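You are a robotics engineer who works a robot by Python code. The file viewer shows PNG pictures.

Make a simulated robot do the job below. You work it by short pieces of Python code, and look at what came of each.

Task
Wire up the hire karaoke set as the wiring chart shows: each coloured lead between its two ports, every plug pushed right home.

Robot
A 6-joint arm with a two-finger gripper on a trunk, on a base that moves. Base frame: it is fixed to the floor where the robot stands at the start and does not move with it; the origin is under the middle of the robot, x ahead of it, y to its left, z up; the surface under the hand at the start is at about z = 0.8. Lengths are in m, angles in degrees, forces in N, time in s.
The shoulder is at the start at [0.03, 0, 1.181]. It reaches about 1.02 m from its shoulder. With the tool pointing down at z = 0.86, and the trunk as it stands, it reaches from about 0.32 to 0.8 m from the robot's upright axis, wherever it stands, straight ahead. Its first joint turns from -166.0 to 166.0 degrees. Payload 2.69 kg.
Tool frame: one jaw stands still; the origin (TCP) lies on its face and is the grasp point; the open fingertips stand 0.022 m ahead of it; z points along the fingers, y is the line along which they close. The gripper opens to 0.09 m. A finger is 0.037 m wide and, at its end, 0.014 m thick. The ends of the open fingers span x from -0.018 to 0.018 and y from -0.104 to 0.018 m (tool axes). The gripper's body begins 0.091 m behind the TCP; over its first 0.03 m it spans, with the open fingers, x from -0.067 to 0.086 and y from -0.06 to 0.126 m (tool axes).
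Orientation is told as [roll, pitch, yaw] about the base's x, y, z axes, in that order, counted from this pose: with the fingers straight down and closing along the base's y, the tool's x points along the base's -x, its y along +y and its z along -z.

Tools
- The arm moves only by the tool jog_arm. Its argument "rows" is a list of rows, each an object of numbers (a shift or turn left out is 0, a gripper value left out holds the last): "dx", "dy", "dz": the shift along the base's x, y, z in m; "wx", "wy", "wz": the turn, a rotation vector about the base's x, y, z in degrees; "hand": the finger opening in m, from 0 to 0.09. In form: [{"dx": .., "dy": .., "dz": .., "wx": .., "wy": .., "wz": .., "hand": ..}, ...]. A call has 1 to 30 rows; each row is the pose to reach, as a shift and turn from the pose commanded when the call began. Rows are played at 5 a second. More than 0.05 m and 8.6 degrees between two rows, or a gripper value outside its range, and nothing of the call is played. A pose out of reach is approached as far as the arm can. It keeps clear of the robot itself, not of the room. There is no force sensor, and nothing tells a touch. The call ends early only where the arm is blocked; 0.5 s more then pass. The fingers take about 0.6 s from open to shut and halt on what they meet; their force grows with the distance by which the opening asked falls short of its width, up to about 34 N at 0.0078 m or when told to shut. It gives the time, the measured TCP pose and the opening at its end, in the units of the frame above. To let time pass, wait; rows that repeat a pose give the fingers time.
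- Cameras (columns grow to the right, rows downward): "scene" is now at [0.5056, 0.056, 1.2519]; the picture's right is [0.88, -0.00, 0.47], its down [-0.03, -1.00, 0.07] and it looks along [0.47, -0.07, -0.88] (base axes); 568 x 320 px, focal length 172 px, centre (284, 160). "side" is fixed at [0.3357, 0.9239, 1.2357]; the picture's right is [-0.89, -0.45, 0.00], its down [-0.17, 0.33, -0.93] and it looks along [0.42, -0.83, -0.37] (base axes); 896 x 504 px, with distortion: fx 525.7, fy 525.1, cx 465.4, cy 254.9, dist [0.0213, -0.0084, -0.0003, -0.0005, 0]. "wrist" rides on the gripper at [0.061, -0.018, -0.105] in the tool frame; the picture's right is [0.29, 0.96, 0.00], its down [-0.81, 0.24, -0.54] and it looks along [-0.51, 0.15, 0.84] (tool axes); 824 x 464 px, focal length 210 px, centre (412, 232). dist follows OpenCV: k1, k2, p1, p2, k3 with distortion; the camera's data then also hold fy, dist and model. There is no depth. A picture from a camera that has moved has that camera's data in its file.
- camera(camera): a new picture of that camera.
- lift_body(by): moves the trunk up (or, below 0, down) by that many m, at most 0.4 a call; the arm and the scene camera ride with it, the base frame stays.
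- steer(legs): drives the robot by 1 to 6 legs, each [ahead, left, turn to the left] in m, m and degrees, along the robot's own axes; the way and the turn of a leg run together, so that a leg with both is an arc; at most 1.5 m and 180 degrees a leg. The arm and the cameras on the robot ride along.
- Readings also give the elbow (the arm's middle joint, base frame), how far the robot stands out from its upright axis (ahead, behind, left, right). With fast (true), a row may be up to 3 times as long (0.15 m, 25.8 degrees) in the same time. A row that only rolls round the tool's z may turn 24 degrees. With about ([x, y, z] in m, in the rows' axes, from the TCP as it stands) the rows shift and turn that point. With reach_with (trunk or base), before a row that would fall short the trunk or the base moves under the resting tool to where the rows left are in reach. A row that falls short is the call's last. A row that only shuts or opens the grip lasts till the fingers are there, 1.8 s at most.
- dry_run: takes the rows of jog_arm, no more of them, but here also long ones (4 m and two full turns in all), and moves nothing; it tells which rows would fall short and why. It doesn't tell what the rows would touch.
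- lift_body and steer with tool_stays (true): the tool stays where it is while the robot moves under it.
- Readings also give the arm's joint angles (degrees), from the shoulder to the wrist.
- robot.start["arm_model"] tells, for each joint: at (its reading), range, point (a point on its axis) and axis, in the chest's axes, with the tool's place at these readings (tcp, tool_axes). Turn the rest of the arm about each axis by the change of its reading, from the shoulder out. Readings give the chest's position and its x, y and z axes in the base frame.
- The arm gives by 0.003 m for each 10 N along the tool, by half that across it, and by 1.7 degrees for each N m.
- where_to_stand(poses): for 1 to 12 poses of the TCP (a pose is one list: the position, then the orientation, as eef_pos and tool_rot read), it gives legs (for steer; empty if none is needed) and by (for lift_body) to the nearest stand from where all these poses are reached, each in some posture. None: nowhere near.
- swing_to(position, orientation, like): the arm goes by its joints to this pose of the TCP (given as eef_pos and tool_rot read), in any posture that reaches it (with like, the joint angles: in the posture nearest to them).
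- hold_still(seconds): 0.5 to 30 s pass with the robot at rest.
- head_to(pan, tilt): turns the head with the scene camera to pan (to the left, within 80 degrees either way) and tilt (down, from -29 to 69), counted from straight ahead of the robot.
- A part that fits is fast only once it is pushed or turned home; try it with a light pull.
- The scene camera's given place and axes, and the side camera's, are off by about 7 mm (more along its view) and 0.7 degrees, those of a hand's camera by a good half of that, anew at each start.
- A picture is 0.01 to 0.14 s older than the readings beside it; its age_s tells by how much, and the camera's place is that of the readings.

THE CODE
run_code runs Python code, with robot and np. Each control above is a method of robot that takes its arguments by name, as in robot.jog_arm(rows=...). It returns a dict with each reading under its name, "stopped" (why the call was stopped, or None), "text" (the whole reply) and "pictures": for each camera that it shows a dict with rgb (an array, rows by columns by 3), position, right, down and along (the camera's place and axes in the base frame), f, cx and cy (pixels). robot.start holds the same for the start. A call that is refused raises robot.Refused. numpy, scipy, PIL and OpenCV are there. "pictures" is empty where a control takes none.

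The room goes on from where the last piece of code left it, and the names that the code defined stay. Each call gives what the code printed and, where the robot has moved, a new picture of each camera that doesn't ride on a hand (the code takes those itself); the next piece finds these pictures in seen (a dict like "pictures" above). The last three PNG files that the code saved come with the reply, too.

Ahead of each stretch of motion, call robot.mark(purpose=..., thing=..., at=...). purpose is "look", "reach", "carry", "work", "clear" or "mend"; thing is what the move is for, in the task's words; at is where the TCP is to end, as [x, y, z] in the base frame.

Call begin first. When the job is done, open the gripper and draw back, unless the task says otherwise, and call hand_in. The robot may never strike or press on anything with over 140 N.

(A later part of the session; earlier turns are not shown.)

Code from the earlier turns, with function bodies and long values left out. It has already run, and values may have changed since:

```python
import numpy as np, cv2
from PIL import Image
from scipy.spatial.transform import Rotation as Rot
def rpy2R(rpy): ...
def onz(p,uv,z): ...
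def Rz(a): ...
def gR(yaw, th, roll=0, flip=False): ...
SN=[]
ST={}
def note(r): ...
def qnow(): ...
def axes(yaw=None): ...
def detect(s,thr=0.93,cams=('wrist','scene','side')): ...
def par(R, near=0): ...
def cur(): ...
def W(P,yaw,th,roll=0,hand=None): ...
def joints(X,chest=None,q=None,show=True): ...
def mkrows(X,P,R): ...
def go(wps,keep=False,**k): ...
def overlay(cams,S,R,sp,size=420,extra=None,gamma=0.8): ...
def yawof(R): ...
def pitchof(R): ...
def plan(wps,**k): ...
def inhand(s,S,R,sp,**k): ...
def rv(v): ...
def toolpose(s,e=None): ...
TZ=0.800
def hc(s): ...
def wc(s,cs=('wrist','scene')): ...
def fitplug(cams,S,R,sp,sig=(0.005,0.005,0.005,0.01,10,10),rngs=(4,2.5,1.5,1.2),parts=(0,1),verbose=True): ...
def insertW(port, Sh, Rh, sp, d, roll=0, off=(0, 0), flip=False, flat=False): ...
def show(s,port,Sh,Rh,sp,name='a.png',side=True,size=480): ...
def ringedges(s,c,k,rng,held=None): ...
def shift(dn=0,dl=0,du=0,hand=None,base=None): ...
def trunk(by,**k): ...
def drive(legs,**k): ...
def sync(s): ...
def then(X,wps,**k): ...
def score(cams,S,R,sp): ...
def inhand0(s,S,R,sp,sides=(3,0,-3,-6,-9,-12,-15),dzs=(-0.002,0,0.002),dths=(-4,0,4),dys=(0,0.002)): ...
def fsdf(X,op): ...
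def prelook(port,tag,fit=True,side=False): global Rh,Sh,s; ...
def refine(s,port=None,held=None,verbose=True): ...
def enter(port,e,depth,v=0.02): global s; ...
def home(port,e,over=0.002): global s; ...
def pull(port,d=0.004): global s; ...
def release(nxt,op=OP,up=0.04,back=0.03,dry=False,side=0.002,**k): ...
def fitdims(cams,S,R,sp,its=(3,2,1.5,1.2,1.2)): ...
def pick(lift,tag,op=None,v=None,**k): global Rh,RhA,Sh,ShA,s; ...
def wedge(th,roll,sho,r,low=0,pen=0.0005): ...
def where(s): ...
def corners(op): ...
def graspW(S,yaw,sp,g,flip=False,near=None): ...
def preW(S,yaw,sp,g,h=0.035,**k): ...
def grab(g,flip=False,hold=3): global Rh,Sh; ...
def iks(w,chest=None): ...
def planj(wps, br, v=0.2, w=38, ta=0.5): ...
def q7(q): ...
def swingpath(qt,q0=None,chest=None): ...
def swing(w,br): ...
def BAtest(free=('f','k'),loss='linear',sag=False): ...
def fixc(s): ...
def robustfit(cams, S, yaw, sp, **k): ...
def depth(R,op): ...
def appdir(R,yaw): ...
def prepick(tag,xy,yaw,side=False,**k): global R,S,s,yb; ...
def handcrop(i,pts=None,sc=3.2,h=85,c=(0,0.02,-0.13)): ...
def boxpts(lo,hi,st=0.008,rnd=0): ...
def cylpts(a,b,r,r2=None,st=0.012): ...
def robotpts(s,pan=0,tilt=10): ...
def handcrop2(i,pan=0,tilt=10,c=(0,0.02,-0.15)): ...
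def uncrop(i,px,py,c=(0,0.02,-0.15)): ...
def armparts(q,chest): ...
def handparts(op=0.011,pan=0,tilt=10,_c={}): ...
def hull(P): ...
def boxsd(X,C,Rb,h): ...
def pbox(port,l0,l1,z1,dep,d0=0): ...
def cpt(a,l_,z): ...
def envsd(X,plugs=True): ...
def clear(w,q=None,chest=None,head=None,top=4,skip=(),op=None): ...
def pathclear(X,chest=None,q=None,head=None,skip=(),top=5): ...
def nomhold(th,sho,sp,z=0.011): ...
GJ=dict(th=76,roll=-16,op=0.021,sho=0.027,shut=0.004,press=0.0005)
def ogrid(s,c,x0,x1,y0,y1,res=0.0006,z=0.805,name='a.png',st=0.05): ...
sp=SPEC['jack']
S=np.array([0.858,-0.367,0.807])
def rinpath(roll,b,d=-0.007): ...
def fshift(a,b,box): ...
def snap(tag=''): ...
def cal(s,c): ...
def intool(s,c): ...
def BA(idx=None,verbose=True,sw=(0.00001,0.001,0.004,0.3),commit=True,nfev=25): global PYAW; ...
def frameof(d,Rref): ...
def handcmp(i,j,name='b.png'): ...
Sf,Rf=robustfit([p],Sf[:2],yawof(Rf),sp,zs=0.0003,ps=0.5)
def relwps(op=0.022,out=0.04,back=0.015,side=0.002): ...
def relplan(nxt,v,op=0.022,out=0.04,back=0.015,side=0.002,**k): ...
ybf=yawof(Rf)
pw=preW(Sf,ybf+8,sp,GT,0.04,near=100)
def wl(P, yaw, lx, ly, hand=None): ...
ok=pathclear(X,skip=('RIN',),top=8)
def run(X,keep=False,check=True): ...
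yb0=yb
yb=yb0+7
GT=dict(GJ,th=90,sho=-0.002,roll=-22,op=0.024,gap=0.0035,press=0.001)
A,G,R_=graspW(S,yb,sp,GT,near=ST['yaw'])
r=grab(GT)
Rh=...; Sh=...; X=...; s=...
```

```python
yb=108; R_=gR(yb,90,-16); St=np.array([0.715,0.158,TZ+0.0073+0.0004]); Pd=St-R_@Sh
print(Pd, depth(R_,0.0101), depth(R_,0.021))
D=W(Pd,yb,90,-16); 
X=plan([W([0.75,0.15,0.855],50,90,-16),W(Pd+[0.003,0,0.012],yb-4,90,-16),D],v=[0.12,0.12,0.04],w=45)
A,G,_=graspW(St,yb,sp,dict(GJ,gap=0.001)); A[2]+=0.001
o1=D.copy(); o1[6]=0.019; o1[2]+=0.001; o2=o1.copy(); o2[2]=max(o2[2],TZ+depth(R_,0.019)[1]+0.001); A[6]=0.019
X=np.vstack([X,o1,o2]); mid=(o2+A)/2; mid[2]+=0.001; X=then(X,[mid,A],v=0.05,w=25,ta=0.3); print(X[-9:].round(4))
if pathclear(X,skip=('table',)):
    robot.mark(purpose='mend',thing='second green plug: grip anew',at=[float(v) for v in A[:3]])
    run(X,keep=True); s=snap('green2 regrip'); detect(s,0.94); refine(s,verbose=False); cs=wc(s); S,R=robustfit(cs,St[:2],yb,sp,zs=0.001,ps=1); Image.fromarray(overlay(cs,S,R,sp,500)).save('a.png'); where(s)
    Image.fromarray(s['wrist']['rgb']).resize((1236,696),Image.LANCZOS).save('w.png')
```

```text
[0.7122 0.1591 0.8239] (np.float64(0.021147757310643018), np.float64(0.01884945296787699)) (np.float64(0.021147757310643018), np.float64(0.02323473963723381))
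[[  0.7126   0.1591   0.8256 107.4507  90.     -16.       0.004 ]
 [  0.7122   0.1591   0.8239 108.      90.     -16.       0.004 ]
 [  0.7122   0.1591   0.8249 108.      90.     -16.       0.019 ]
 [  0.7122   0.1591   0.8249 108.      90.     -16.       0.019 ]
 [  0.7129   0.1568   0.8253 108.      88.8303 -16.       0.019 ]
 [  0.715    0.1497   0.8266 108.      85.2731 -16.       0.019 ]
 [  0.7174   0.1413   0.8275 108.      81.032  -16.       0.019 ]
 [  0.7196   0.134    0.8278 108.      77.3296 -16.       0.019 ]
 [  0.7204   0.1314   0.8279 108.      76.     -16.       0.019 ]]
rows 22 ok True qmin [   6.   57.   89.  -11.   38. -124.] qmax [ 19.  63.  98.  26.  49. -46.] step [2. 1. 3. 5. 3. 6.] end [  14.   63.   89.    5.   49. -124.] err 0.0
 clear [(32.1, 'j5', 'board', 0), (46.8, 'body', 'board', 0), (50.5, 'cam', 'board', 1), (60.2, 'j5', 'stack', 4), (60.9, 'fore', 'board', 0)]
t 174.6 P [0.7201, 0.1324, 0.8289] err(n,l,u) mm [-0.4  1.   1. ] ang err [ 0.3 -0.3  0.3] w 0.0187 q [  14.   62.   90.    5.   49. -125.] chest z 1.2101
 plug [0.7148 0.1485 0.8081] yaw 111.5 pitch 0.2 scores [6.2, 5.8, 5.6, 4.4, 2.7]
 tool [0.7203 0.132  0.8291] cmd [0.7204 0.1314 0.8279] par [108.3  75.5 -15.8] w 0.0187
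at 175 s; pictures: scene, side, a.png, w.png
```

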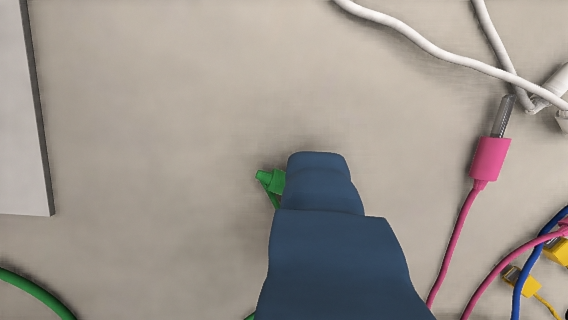

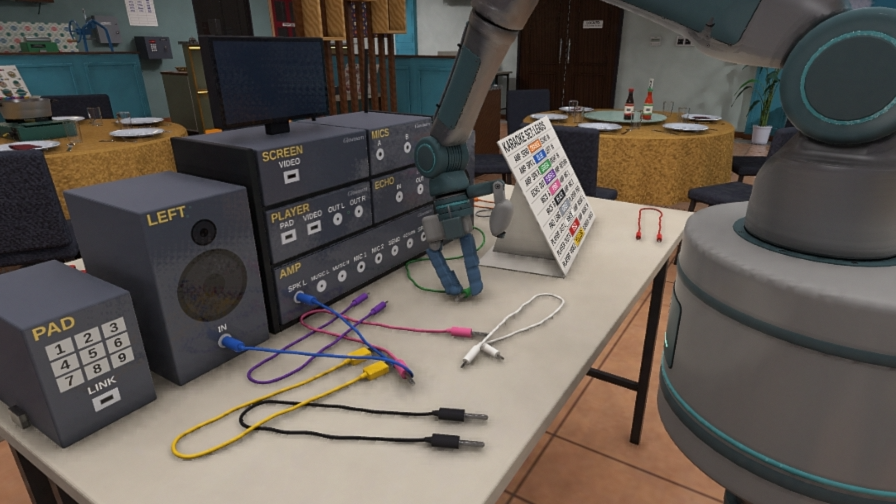

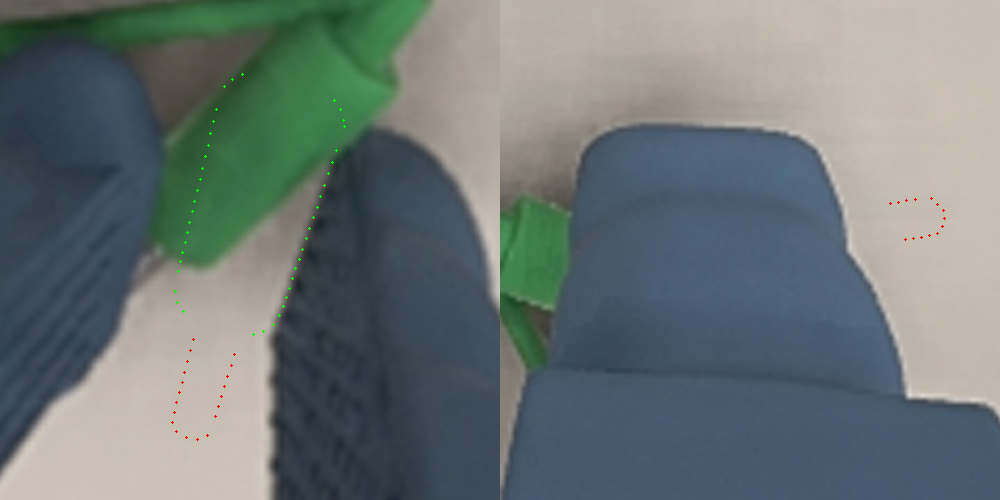

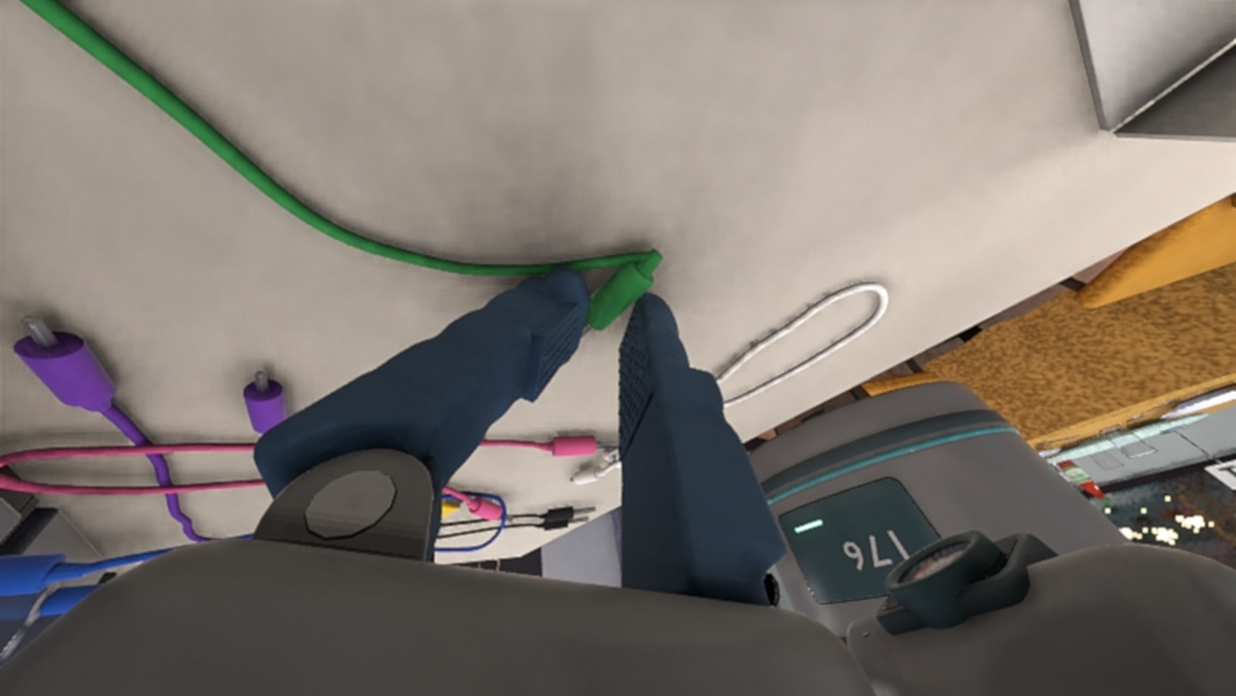

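```python
p=cs[0]; print(onz(p,(396,214),0.807),onz(p,(438,170),0.807),[onz(p,(x/1.5,y/1.5),0.802).round(3) for x,y in((600,262),(500,270),(400,255),(300,210),(150,90),(30,0))])
best=[]
for y0 in (80,86,92):
    S,R=robustfit(cs,onz(p,(396,214),0.807),y0,sp,zs=0.001,ps=2); best.append((score(cs,S,R,sp),S,R))
_,S,R=max(best,key=lambda b:b[0]); Image.fromarray(overlay(cs,S,R,sp,500)).save('a.png'); P_,R_=toolpose(s); print(R_.T@(S-P_),R_.T@(S-R[:,0]*0.031-P_))
ogrid(s,'wrist',0.64,0.92,0.0,0.3,0.0004,name='b.png',st=0.02)
```

```text
[0.7259 0.1425 0.807 ] [0.7217 0.1006 0.807 ] [array([0.738, 0.116, 0.802]), array([0.771, 0.137, 0.802]), array([0.803, 0.146, 0.802]), array([0.829, 0.142, 0.802]), array([0.853, 0.124, 0.802]), array([0.866, 0.116, 0.802])]
 plug [0.7281 0.1401 0.8073] yaw 82.9 pitch -2.4 scores [13.7, 12.6, 12.5, 11.1, 6.4]
 plug [0.7289 0.1394 0.8083] yaw 81.2 pitch -0.1 scores [14.4, 14.4, 14.3, 13.7, 11.0]
 plug [0.7289 0.1394 0.8083] yaw 81.2 pitch -0.1 scores [14.4, 14.3, 12.1, 11.4, 10.8]
[ 0.     -0.0157  0.0177] [ 0.0277 -0.0021  0.0145]
at 175 s; pictures: a.png, b.png
```

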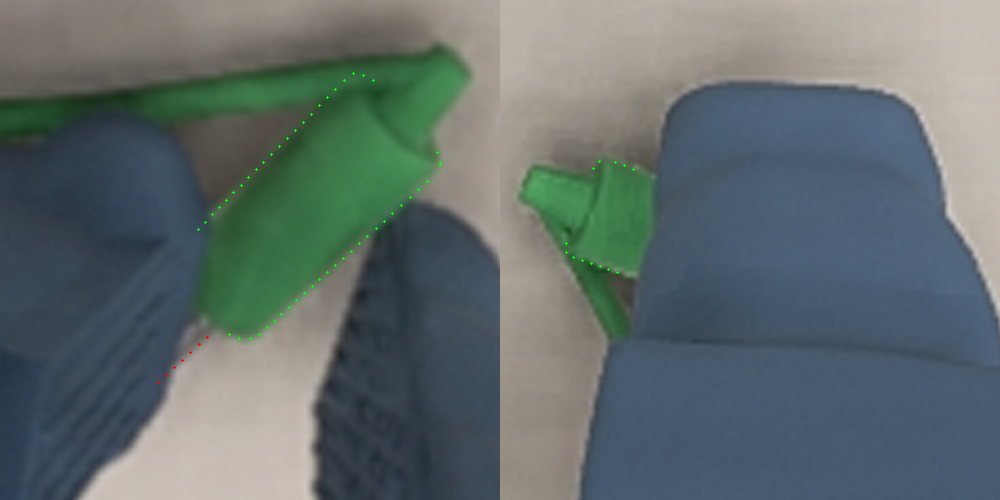

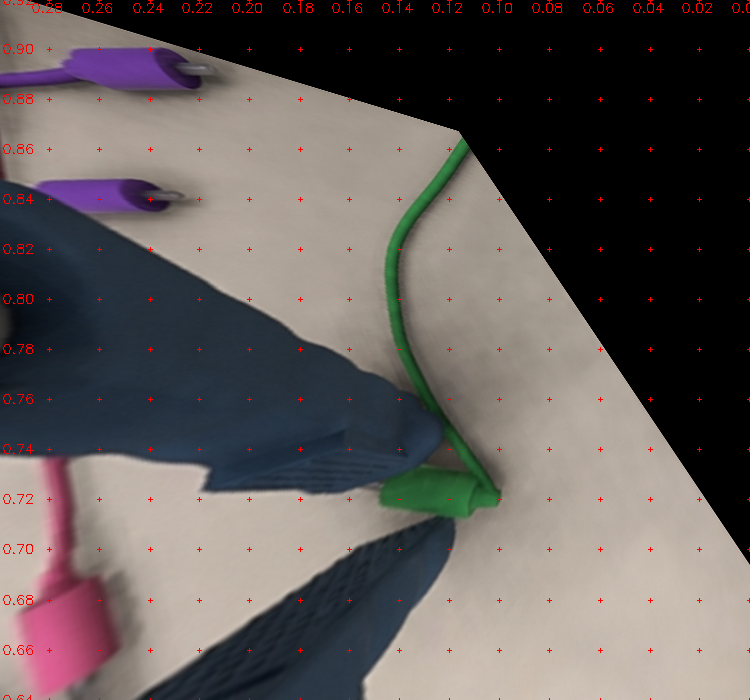

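```python
ogrid(SN[-2],'scene',0.52,0.92,-0.05,0.33,0.0005,name='b.png',st=0.04)
for yw in (135,145):
  for xy in((0.68,0.13),(0.68,0.15),(0.68,0.17),(0.70,0.17)):
    A,G,R_=graspW(np.array([*xy,0.807]),yw,sp,GJ); qs=[q for q in iks(A) if q[4]>0]; print(yw,xy,[q.round(0).tolist() for q in qs],clear(A,qs[0] if qs else None,skip=('table',),top=2))
```

```text
135 (0.68, 0.13) [[13.0, 61.0, 93.0, -8.0, 46.0, -140.0]] [(32.3, 'head', 'board'), (82.2, 'j5', 'board')]
135 (0.68, 0.15) [[11.0, 61.0, 94.0, -7.0, 46.0, -138.0]] [(51.9, 'head', 'board'), (88.8, 'cam', 'stack')]
135 (0.68, 0.17) [[9.0, 61.0, 95.0, -6.0, 45.0, -137.0]] [(71.6, 'head', 'board'), (90.6, 'cam', 'stack')]
135 (0.7, 0.17) [[8.0, 62.0, 91.0, -6.0, 48.0, -137.0]] [(70.7, 'cam', 'stack'), (73.2, 'j5', 'stack')]
145 (0.68, 0.13) [[11.0, 61.0, 94.0, -12.0, 45.0, -144.0]] [(41.4, 'head', 'board'), (82.1, 'cam', 'stack')]
145 (0.68, 0.15) [[9.0, 61.0, 95.0, -11.0, 45.0, -143.0]] [(60.2, 'head', 'board'), (84.0, 'cam', 'stack')]
145 (0.68, 0.17) [[7.0, 61.0, 95.0, -10.0, 44.0, -142.0]] [(79.1, 'head', 'board'), (85.9, 'cam', 'stack')]
145 (0.7, 0.17) [[7.0, 62.0, 91.0, -10.0, 47.0, -142.0]] [(66.0, 'cam', 'stack'), (69.6, 'j5', 'stack')]
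at 175 s; pictures: b.png
```

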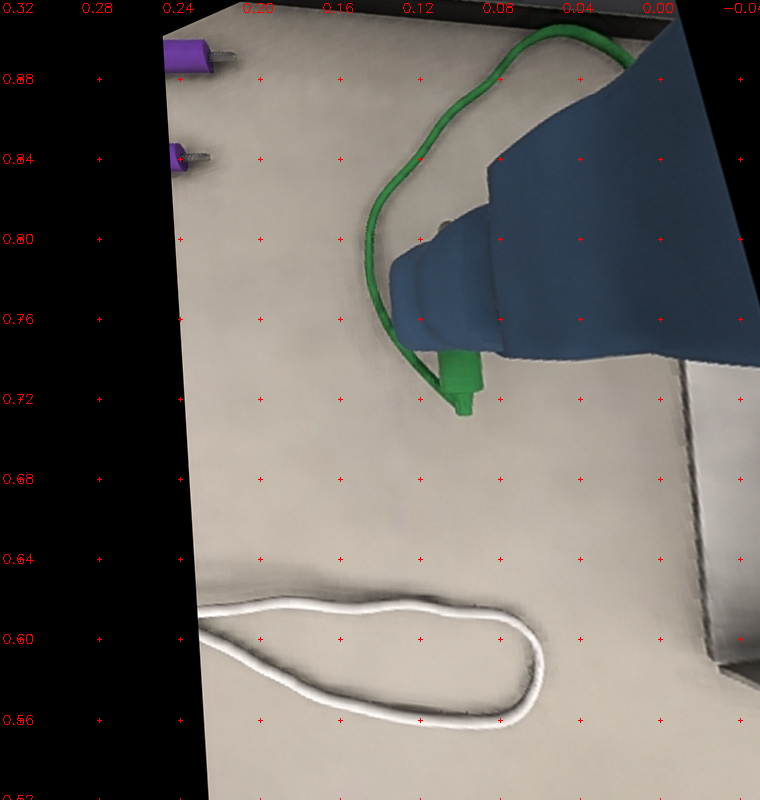

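```python
robot.mark(purpose='mend',thing='second green plug: turn it clear of its cable',at=[0.68,0.12,0.826])
sync(s); c=cur()[0]; R_=gR(108,76,-16); G=W([c[0]+0.002,c[1]+0.001,TZ+depth(R_,0.011)[0]+0.0003],108,76,-16,0.004)
r=run(np.array([G,G,G]),keep=True)
if r['width']>0.008:
    R2=gR(148,76,-16); St=np.array([0.678,0.125,TZ+0.0073]); Sh=np.array([-0.003,-0.007,0.014]); Pd=St-R2@Sh; Pd[2]=G[2]+0.0005
    go([W((G[:3]+Pd)/2+[0,0.004,0.004],128,76,-16),W(Pd,148,76,-16)],v=0.06,w=35,ta=0.4,keep=True)
    s=snap('green2 turned'); Sh,Rh=inhand0(s,Sh,gR(0,76,0).T,sp,sides=(4,0,-4,-8),dzs=(-0.003,0,0.003)); Image.fromarray(overlay(hc(s),Sh,Rh,sp,500)).save('a.png')
    Image.fromarray(s['wrist']['rgb']).resize((1236,696),Image.LANCZOS).save('w.png')
```

```text
t 175.5 P [0.7208, 0.1336, 0.8259] err(n,l,u) mm [-1.6  0.5  0.9] ang err [-0.5  0.2  0.1] w 0.0103 q [  14.   62.   90.    5.   48. -124.] chest z 1.2101
t 177.4 P [0.6836, 0.1198, 0.8264] err(n,l,u) mm [1.9 1.  0.9] ang err [-0.   0.4  0.2] w 0.0099 q [  10.   59.   99.  -14.   41. -144.] chest z 1.2077
 scores [15.2, 11.6, 11.4]
 fit n [(63, 22), (26, 0)] med res 0.16 sig [0.11 0.06 0.13] [0.  0.3 0.1]
 in hand S [-0.  -7.9 17.7] theta 76.6 side -3.8 tip [-28.9  -9.8  24.6]
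at 177 s; pictures: scene, side, a.png, w.png
```

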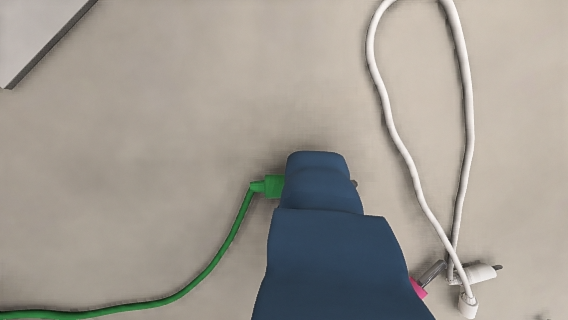

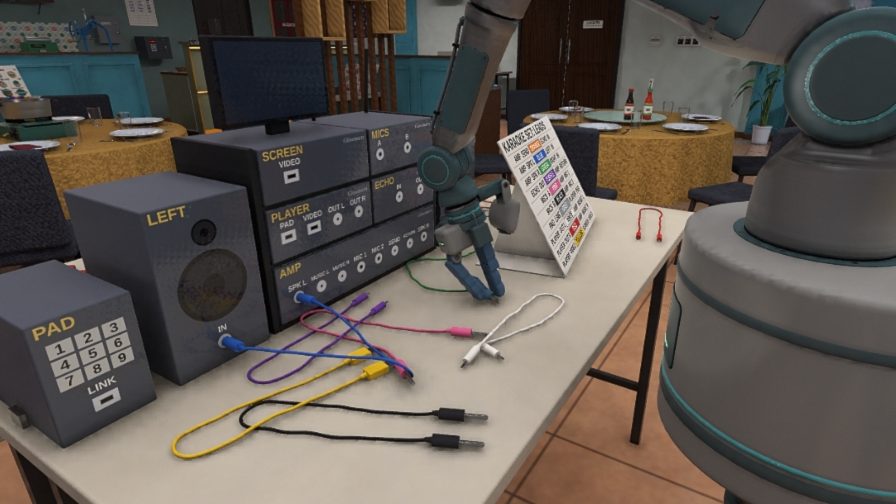

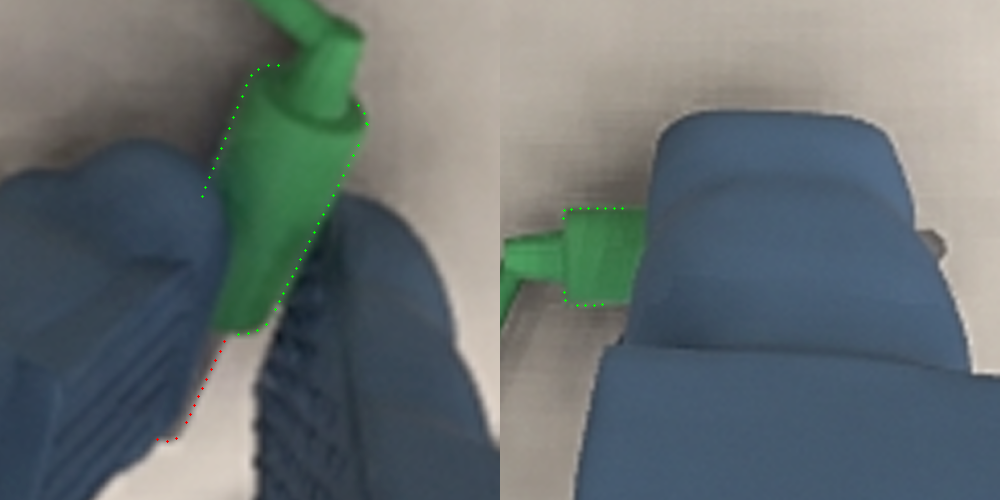

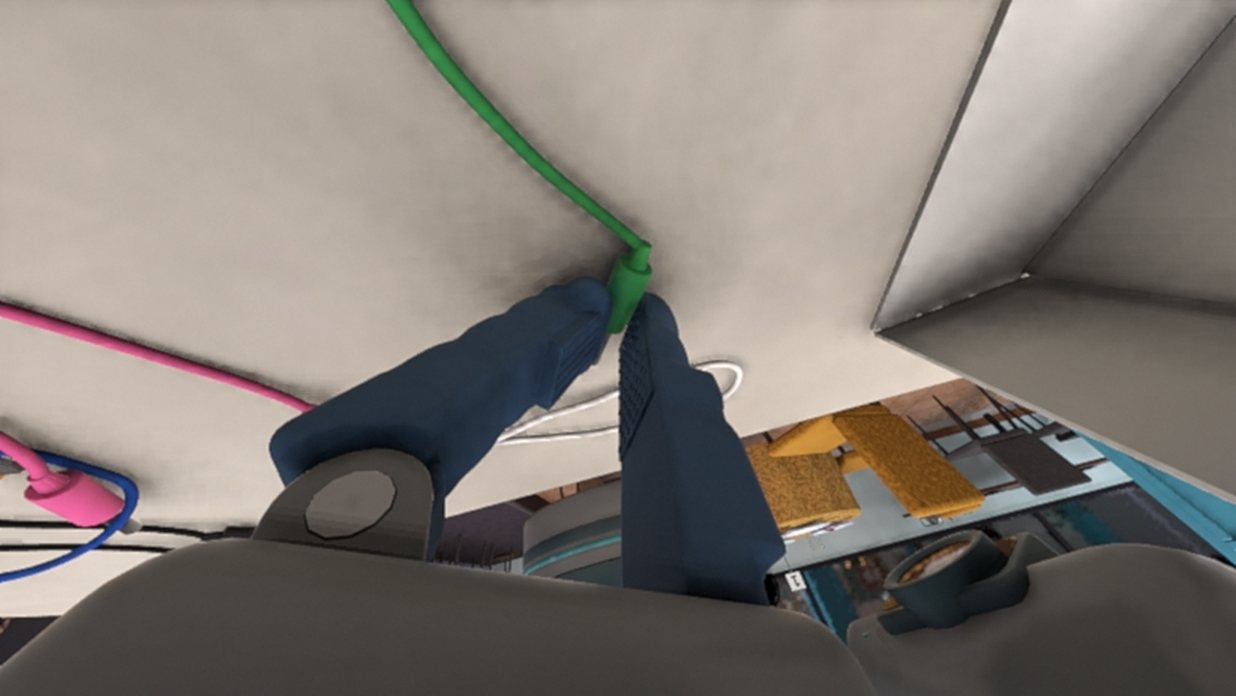

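```python
sync(s); P_,R_=toolpose(s); S=P_+R_@Sh; yb=yawof(R_@Rh); print(S,yb)
A,G,_=graspW(S,146,sp,dict(GJ,gap=0.002,op=0.019)); A[2]+=0.0005
c=cur()[0]; o1=c.copy(); o1[6]=0.019; o1[2]+=0.0008; o2=o1.copy(); o2[:3]+=axes(146)[1]*0.001; o2[2]=A[2]
X=then(np.array([o1,o2,o2]),[A],v=0.05,ta=0.3)
robot.mark(purpose='reach',thing='second green plug',at=[float(v) for v in A[:3]])
run(X,keep=True); s=snap('green2 regrip2'); cs=wc(s)
def bestfit(cs,xy,yaws,**k):
    out=[]
    for y0 in yaws:
        for d in k.get('ds',(0,)):
            Sn,Rn=fitplug(cs,np.array([xy[0],xy[1],TZ+sp.get('r',sp.get('h'))+0.0005])+axes(y0)[0]*d,Rz(y0),sp,sig=(0.008,0.008,k.get('zs',0.001),0.01,k.get('ps',2),15),verbose=False); out.append((score(cs,Sn,Rn,sp),Sn,Rn))
    out.sort(key=lambda b:-b[0]); S,R=out[0][1:]; print(' plug',S.round(4),'yaw %.1f pitch %.1f'%(yawof(R),pitchof(R)),[round(float(o[0]),1) for o in out[:5]]); return S,R
S,R=bestfit(cs,S[:2],(130,138,146,154),ds=(0,-0.006,-0.012,0.005)); Image.fromarray(overlay(cs,S,R,sp,500)).save('a.png'); P_,R_=toolpose(s); print(R_.T@(S-P_))
Image.fromarray(s['wrist']['rgb']).resize((1236,696),Image.LANCZOS).save('w.png')
```

```text
[0.6818 0.1241 0.8077] 144.24337557861986
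t 179.6 P [0.6992, 0.1047, 0.8249] err(n,l,u) mm [-2.5 -1.  -1.8] ang err [-0.  -0.3  0.2] w 0.0185 q [  11.   61.   94.  -12.   45. -146.] chest z 1.2076
 plug [0.6817 0.1288 0.8082] yaw 134.7 pitch -0.8 [23.2, 22.9, 12.4, 11.1, 8.1]
[-0.024  -0.0139  0.0199]
at 180 s; pictures: scene, side, a.png, w.png
```

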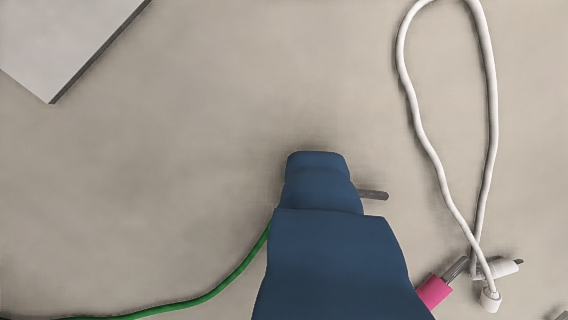

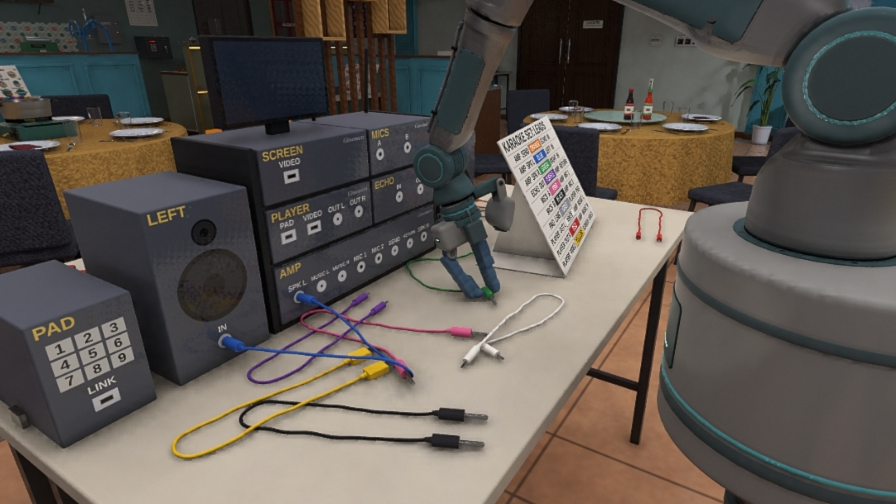

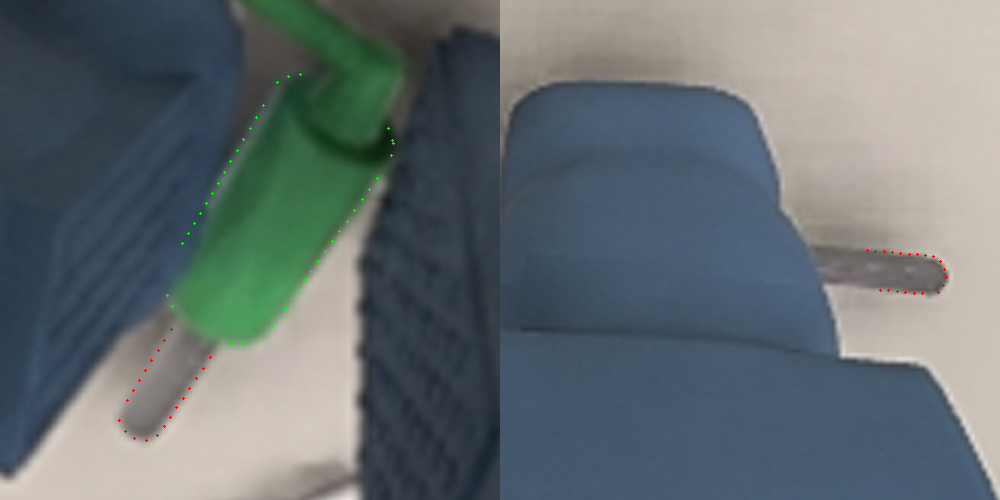

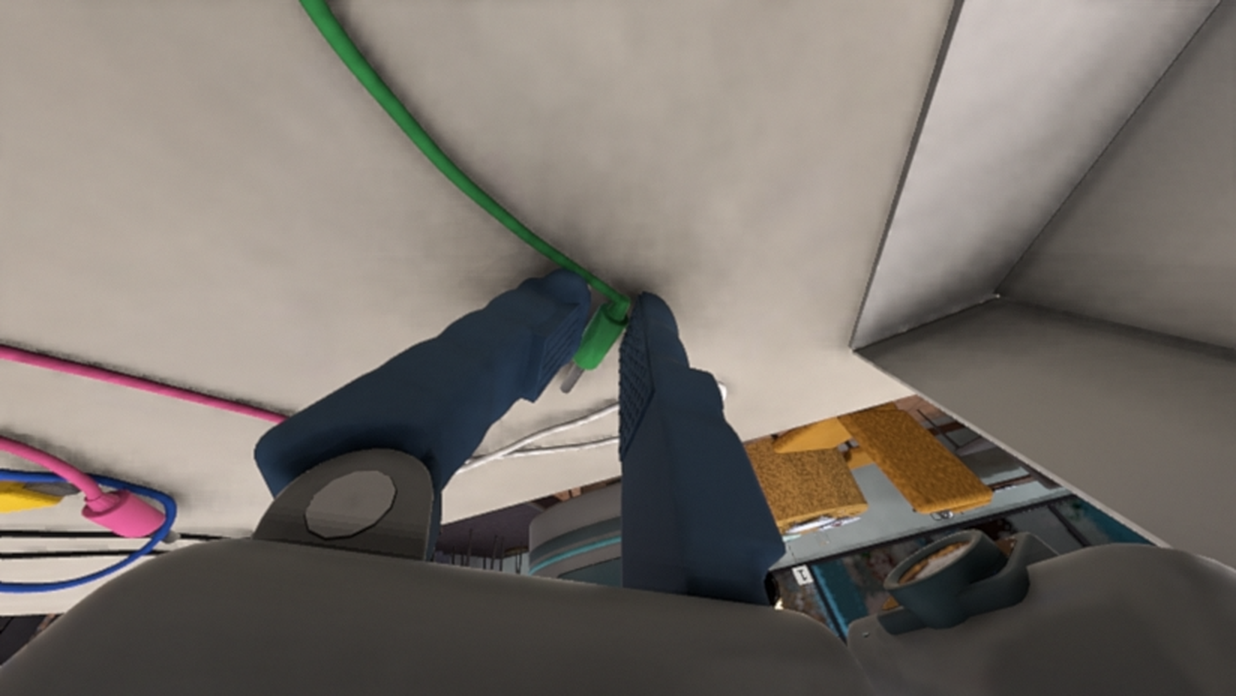

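```python
sync(s); c=cur()[0]; G=c.copy(); G[:3]+=-axes(146)[1]*0.0012; G[2]=0.8246; G[3]=143; G[6]=0.004
r=run(np.array([G,G,G]),keep=True)
if r['width']>0.009:
    Sh=np.array([-0.0235,-0.0075,0.0205]); Rh=gR(0,76,0).T
    robot.mark(purpose='carry',thing='green plug to AMP SPK R',at=[0.835,0.01,0.86])
    X=plan([W(G[:3]+[0.003,0.004,0.025],141,76,-16),wl([0.72,0.12,0.92],85,8,6),wl([0.76,0.09,0.93],30,-4,14),W([0.79,0.05,0.905],0,78,20)],v=[0.1,0.15,0.15,0.15],w=48)
    if pathclear(X,skip=('table',)):
        run(X); s=snap('green2 lifted'); detect(s,0.94); refine(s); Sh,Rh=inhand0(s,Sh,Rh,sp); Image.fromarray(overlay(hc(s),Sh,Rh,sp,500)).save('a.png')
        Image.fromarray(s['wrist']['rgb']).resize((1236,696),Image.LANCZOS).save('w.png')
        for roll in (10,20,30,40):
            o=[]
            for d in(-0.007,0.0298):
                w=insertW('SPKR',Sh,Rh,sp,d,roll); q=[q for q in iks(w) if q[4]>0][0]; o.append(clear(w,q,top=3))
            print(roll,q.round(0),o)
```

```text
t 180.4 P [0.7003, 0.1065, 0.8237] err(n,l,u) mm [-0.1  0.5 -0.9] ang err [ 0.1 -0.  -0.1] w 0.0101 q [  12.   61.   94.  -11.   45. -144.] chest z 1.2076
rows 19 ok True qmin [  11.   44.   94.  -64.   18. -144.] qmax [ 12.  61. 108.  -6.  46.  46.] step [ 1.  2.  2. 11.  3. 19.] end [ 12.  49. 106. -64.  18.  46.] err 0.0
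 clear [(33.3, 'head', 'board', 2), (38.2, 'cam', 'board', 10), (44.2, 'body', 'board', 18), (60.7, 'mov', 'board', 18), (80.3, 'cam', 'stack', 1)]
t 184.5 P [0.7902, 0.0505, 0.9046] err(n,l,u) mm [ 0.2  0.5 -0.4] ang err [-0.1 -0.1 -0.5] w 0.0101 q [ 12.  48. 106. -63.  18.  45.] chest z 1.2076
 rings wMUSL:27/0.12 wMUSR:40/0.12 wMIC1:21/0.10 wRET:40/0.12 wEIN:26/0.11 sSEND:38/0.24 sRET:40/0.10 sSPKR:40/0.09 sEOUT:40/0.20 e [-0.4  0.5 -0.6] [0.09 0.07 0.5 ] dport [0. 0. 0.]
 scores [8.2, 8.0, 8.0]
 fit n [(36, 16), (0, 35)] med res 0.13 sig [0.21 0.1  0.28] [0.  0.6 0.3]
 in hand S [-25.4 -12.   19.7] theta 77.2 side -9.4 tip [-54.  -16.8  26.3]
10 [ 18.  61.  83. -13.  22. -12.] [[(22.0, 'j5', 'board'), (34.4, 'fix', 'table'), (35.2, 'cam', 'board')], [(4.1, 'teal', 'stack'), (7.7, 'mov', 'stack'), (9.9, 'fix', 'stack')]]
20 [ 14.  61.  85. -41.  23.  16.] [[(31.6, 'fix', 'table'), (40.9, 'teal', 'stack'), (41.3, 'cam', 'board')], [(4.1, 'teal', 'stack'), (7.7, 'mov', 'stack'), (9.9, 'fix', 'stack')]]
30 [ 10.  63.  85. -61.  30.  36.] [[(29.3, 'fix', 'table'), (40.9, 'teal', 'stack'), (44.5, 'mov', 'stack')], [(4.1, 'teal', 'stack'), (7.7, 'mov', 'stack'), (9.9, 'fix', 'stack')]]
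40 [  7.  65.  84. -73.  38.  47.] [[(27.3, 'fix', 'table'), (40.9, 'teal', 'stack'), (44.5, 'mov', 'stack')], [(4.1, 'teal', 'stack'), (7.7, 'mov', 'stack'), (9.9, 'fix', 'stack')]]
at 185 s; pictures: scene, side, a.png, w.png
```

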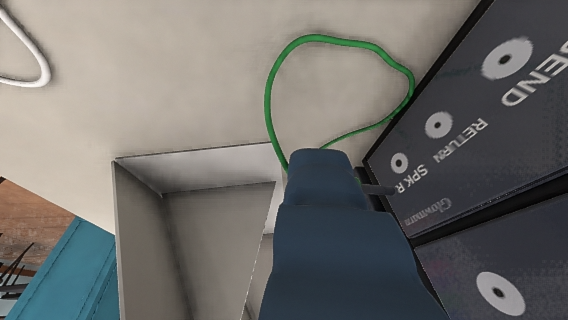

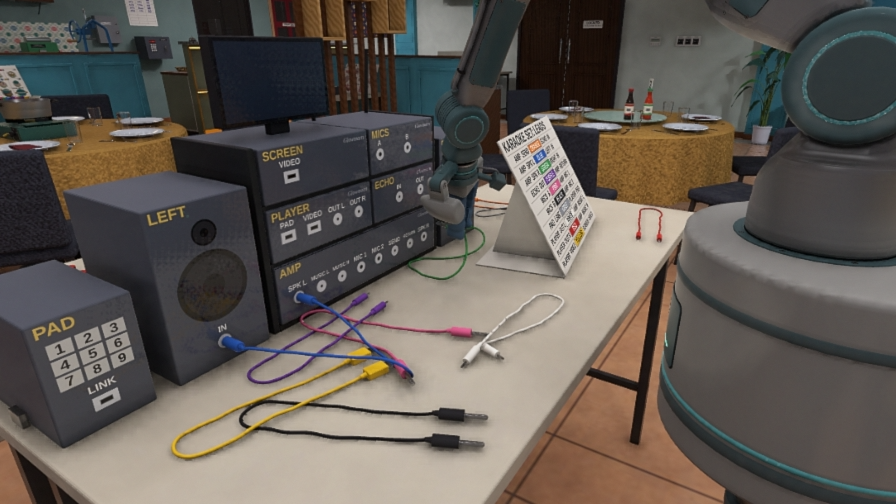

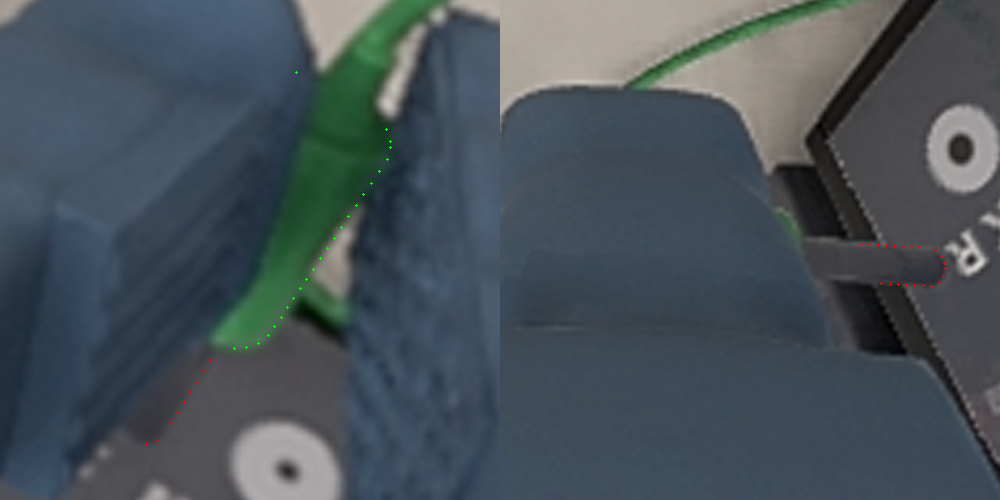

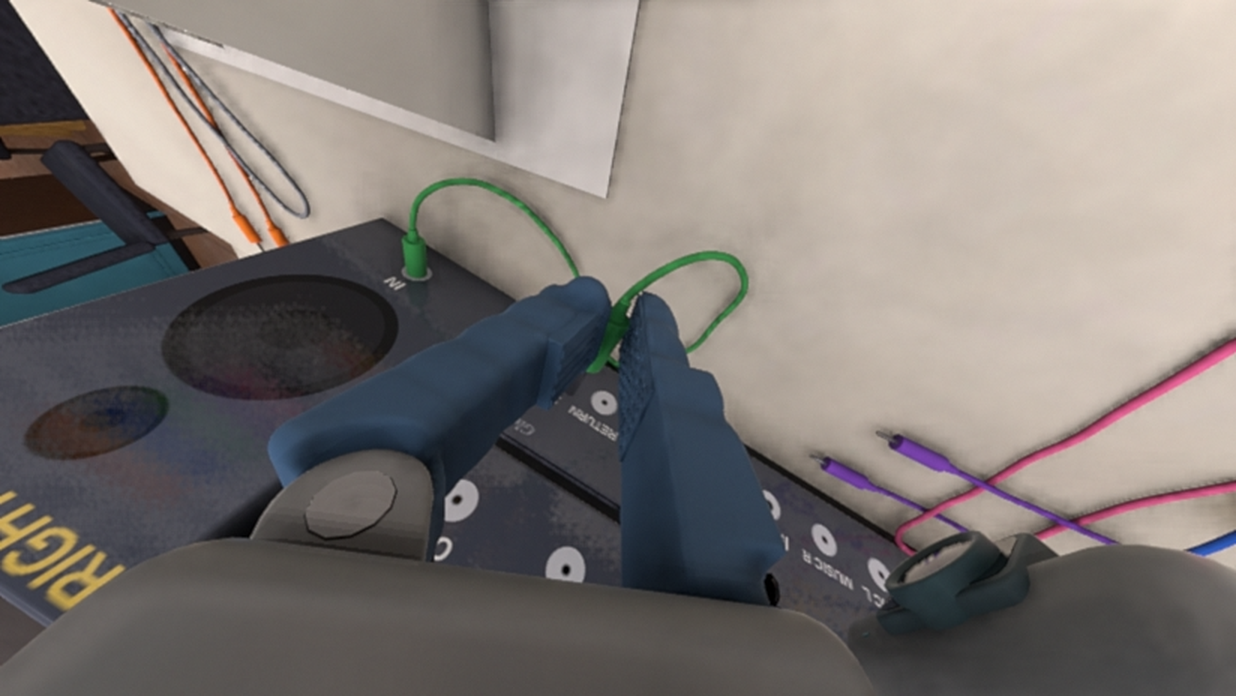

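```python
wi=insertW('SPKR',Sh,Rh,sp,-0.007,25); X=plan([shift(-0.012,0.004,0.006,base=wi),wi],v=[0.12,0.05],w=35,ta=0.4)
if pathclear(X):
    run(X); e=prelook('SPKR','SPKR pre')
```

```text
rows 6 ok True qmin [ 12.  48.  93. -64.  18.  37.] qmax [ 13.  59. 106. -62.  23.  45.] step [0. 3. 4. 1. 2. 2.] end [ 13.  59.  93. -62.  23.  37.] err 0.0
 clear [(30.4, 'fix', 'table', 5), (40.9, 'teal', 'stack', 5), (42.8, 'cam', 'board', 2), (44.3, 'body', 'board', 0), (45.1, 'mov', 'stack', 5)]
t 186.1 P [0.8339, 0.0158, 0.8573] err(n,l,u) mm [ 0.5 -0.1 -0.1] ang err [-0.1 -0.   0.1] w 0.0101 q [ 12.  59.  94. -63.  23.  38.] chest z 1.2093
 rings wMIC1:18/0.09 wSPKR:16/0.03 sRET:33/0.16 sSPKR:25/0.06 e [ 0.9 -1.  -0.1] [-0.02  0.02 -0.03] dport [-0.08  0.06  0.08]
 tip rel. port (in,left,up) mm [-6.41 -0.73  0.12] axis yaw,pitch,roll [ -0.1  -0.  -24.5]
 fit n [(37, 10), (0, 33)] med res 0.22 sig [0.19 0.11 0.3 ] [0.  0.6 0.3]
 in hand S [-25.3 -12.   19.5] theta 76.8 side -9.0 tip [-54.  -16.7  26.2]
 tip rel. port (in,left,up) mm [-6.49 -0.63  0.09] axis yaw,pitch,roll [  0.1  -0.5 -24.5]
at 186 s; pictures: scene, side, a.png
```

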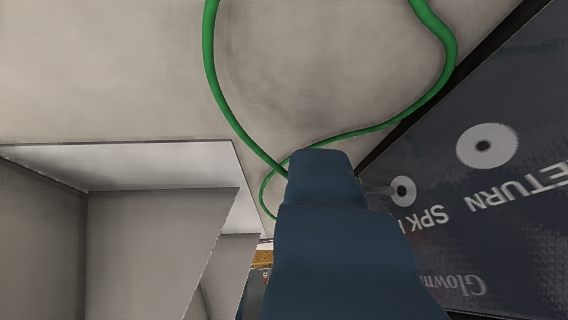

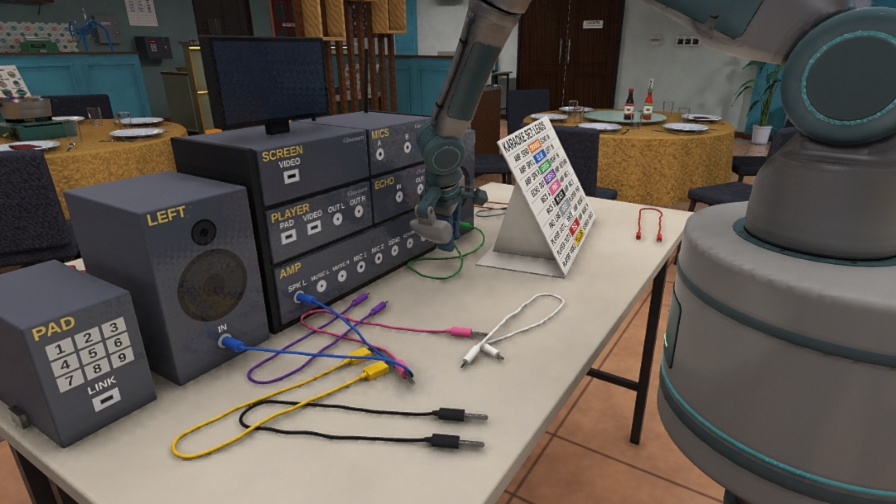

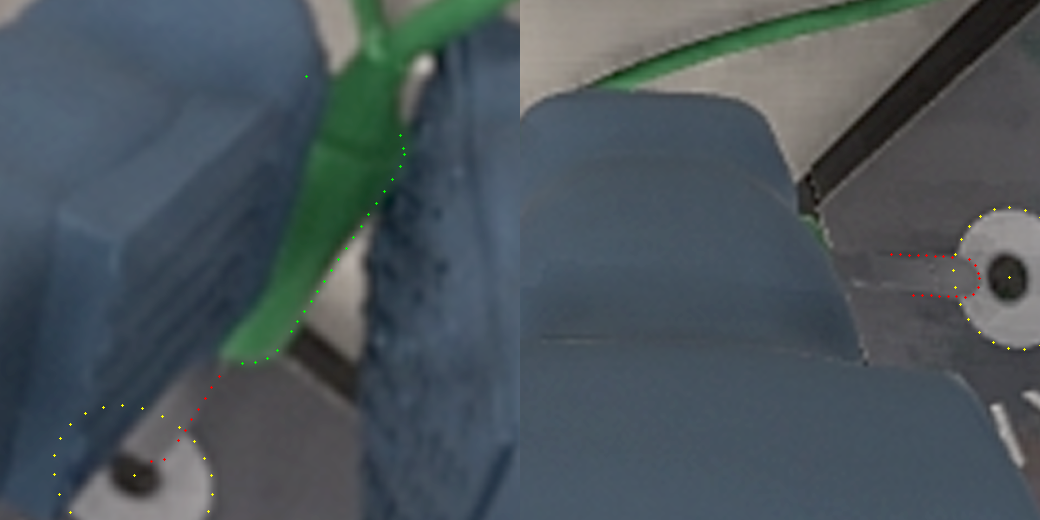

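```python
def plugin(port,e,depth=0.0065,over=0.003,pl=0.003):
    global s
    robot.mark(purpose='work',thing='plug into '+port,at=[float(v) for v in cur()[0][:3]+axes()[0]*(sp['Lp']-e[0])])
    i0=len(SN)-1; e2=enter(port,e,depth); a,b=inhand(s,Sh,Rh,sp,rngs=(2,1.5,1.2),parts=(0,),sig=(0.002,0.001,0.001,0.01,2,2),verbose=False)
    show(s,port,Sh,Rh,sp,side=False,size=420,name='a.png')
    slip=-(a-Sh)@Rh[:,0]; print(' slip mm %.1f'%(slip*1000))
    if e2[0]<depth-0.003 or slip>0.0025: print('NOT IN?'); return False
    e3=home(port,e2,over); lag=(ST['cmd'][0]-toolpose(s)[0])@axes()[0]; print(' pressing by mm %.1f'%(lag*1000))
    if e3[0]<sp['Lp']-0.002: print('NOT HOME?'); handcmp(i0,len(SN)-1); return False
    e4=pull(port,lag+pl); print(' pulled, moved mm %.1f'%((e4[0]-e3[0])*1000)); handcmp(len(SN)-2,len(SN)-1); show(s,port,Sh,Rh,sp,side=False,size=420,name='c.png')
    return e4[0]-e3[0]>-0.0012
print(plugin('SPKR',e,pl=0.0025))
```

```text
t 187.6 P [0.8472, 0.0154, 0.8564] err(n,l,u) mm [ 0.3  0.2 -0.8] ang err [0.1 0.  0. ] w 0.0096 q [ 12.  60.  91. -59.  24.  34.] chest z 1.2093
 tip rel. port (in,left,up) mm [ 5.55 -0.16 -0.34] axis yaw,pitch,roll [  0.2  -0.5 -24.5]
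 in hand S [-24.8 -11.5  18.7] theta 78.9 side -7.9 tip [-53.8 -15.6  24.4]
 slip mm 0.8
t 189.2 P [0.8691, 0.0131, 0.8581] err(n,l,u) mm [-4.9  0.   0.9] ang err [-0.1  1.   0.1] w 0.0096 q [ 12.  62.  84. -51.  27.  26.] chest z 1.2091
 tip rel. port (in,left,up) mm [28.39 -0.64 -0.06] axis yaw,pitch,roll [ -0.5  -1.2 -24.6]
 pressing by mm 5.0
t 190.0 P [0.8689, 0.0132, 0.8582] err(n,l,u) mm [2.3 0.1 1. ] ang err [0.1 0.2 0. ] w 0.0096 q [ 12.  61.  86. -53.  26.  28.] chest z 1.2081
 tip rel. port (in,left,up) mm [28.85 -0.02  0.54] axis yaw,pitch,roll [  0.1  -0.6 -24.5]
 pulled, moved mm 0.5
True
at 190 s; pictures: scene, side, a.png, b.png, c.png
```

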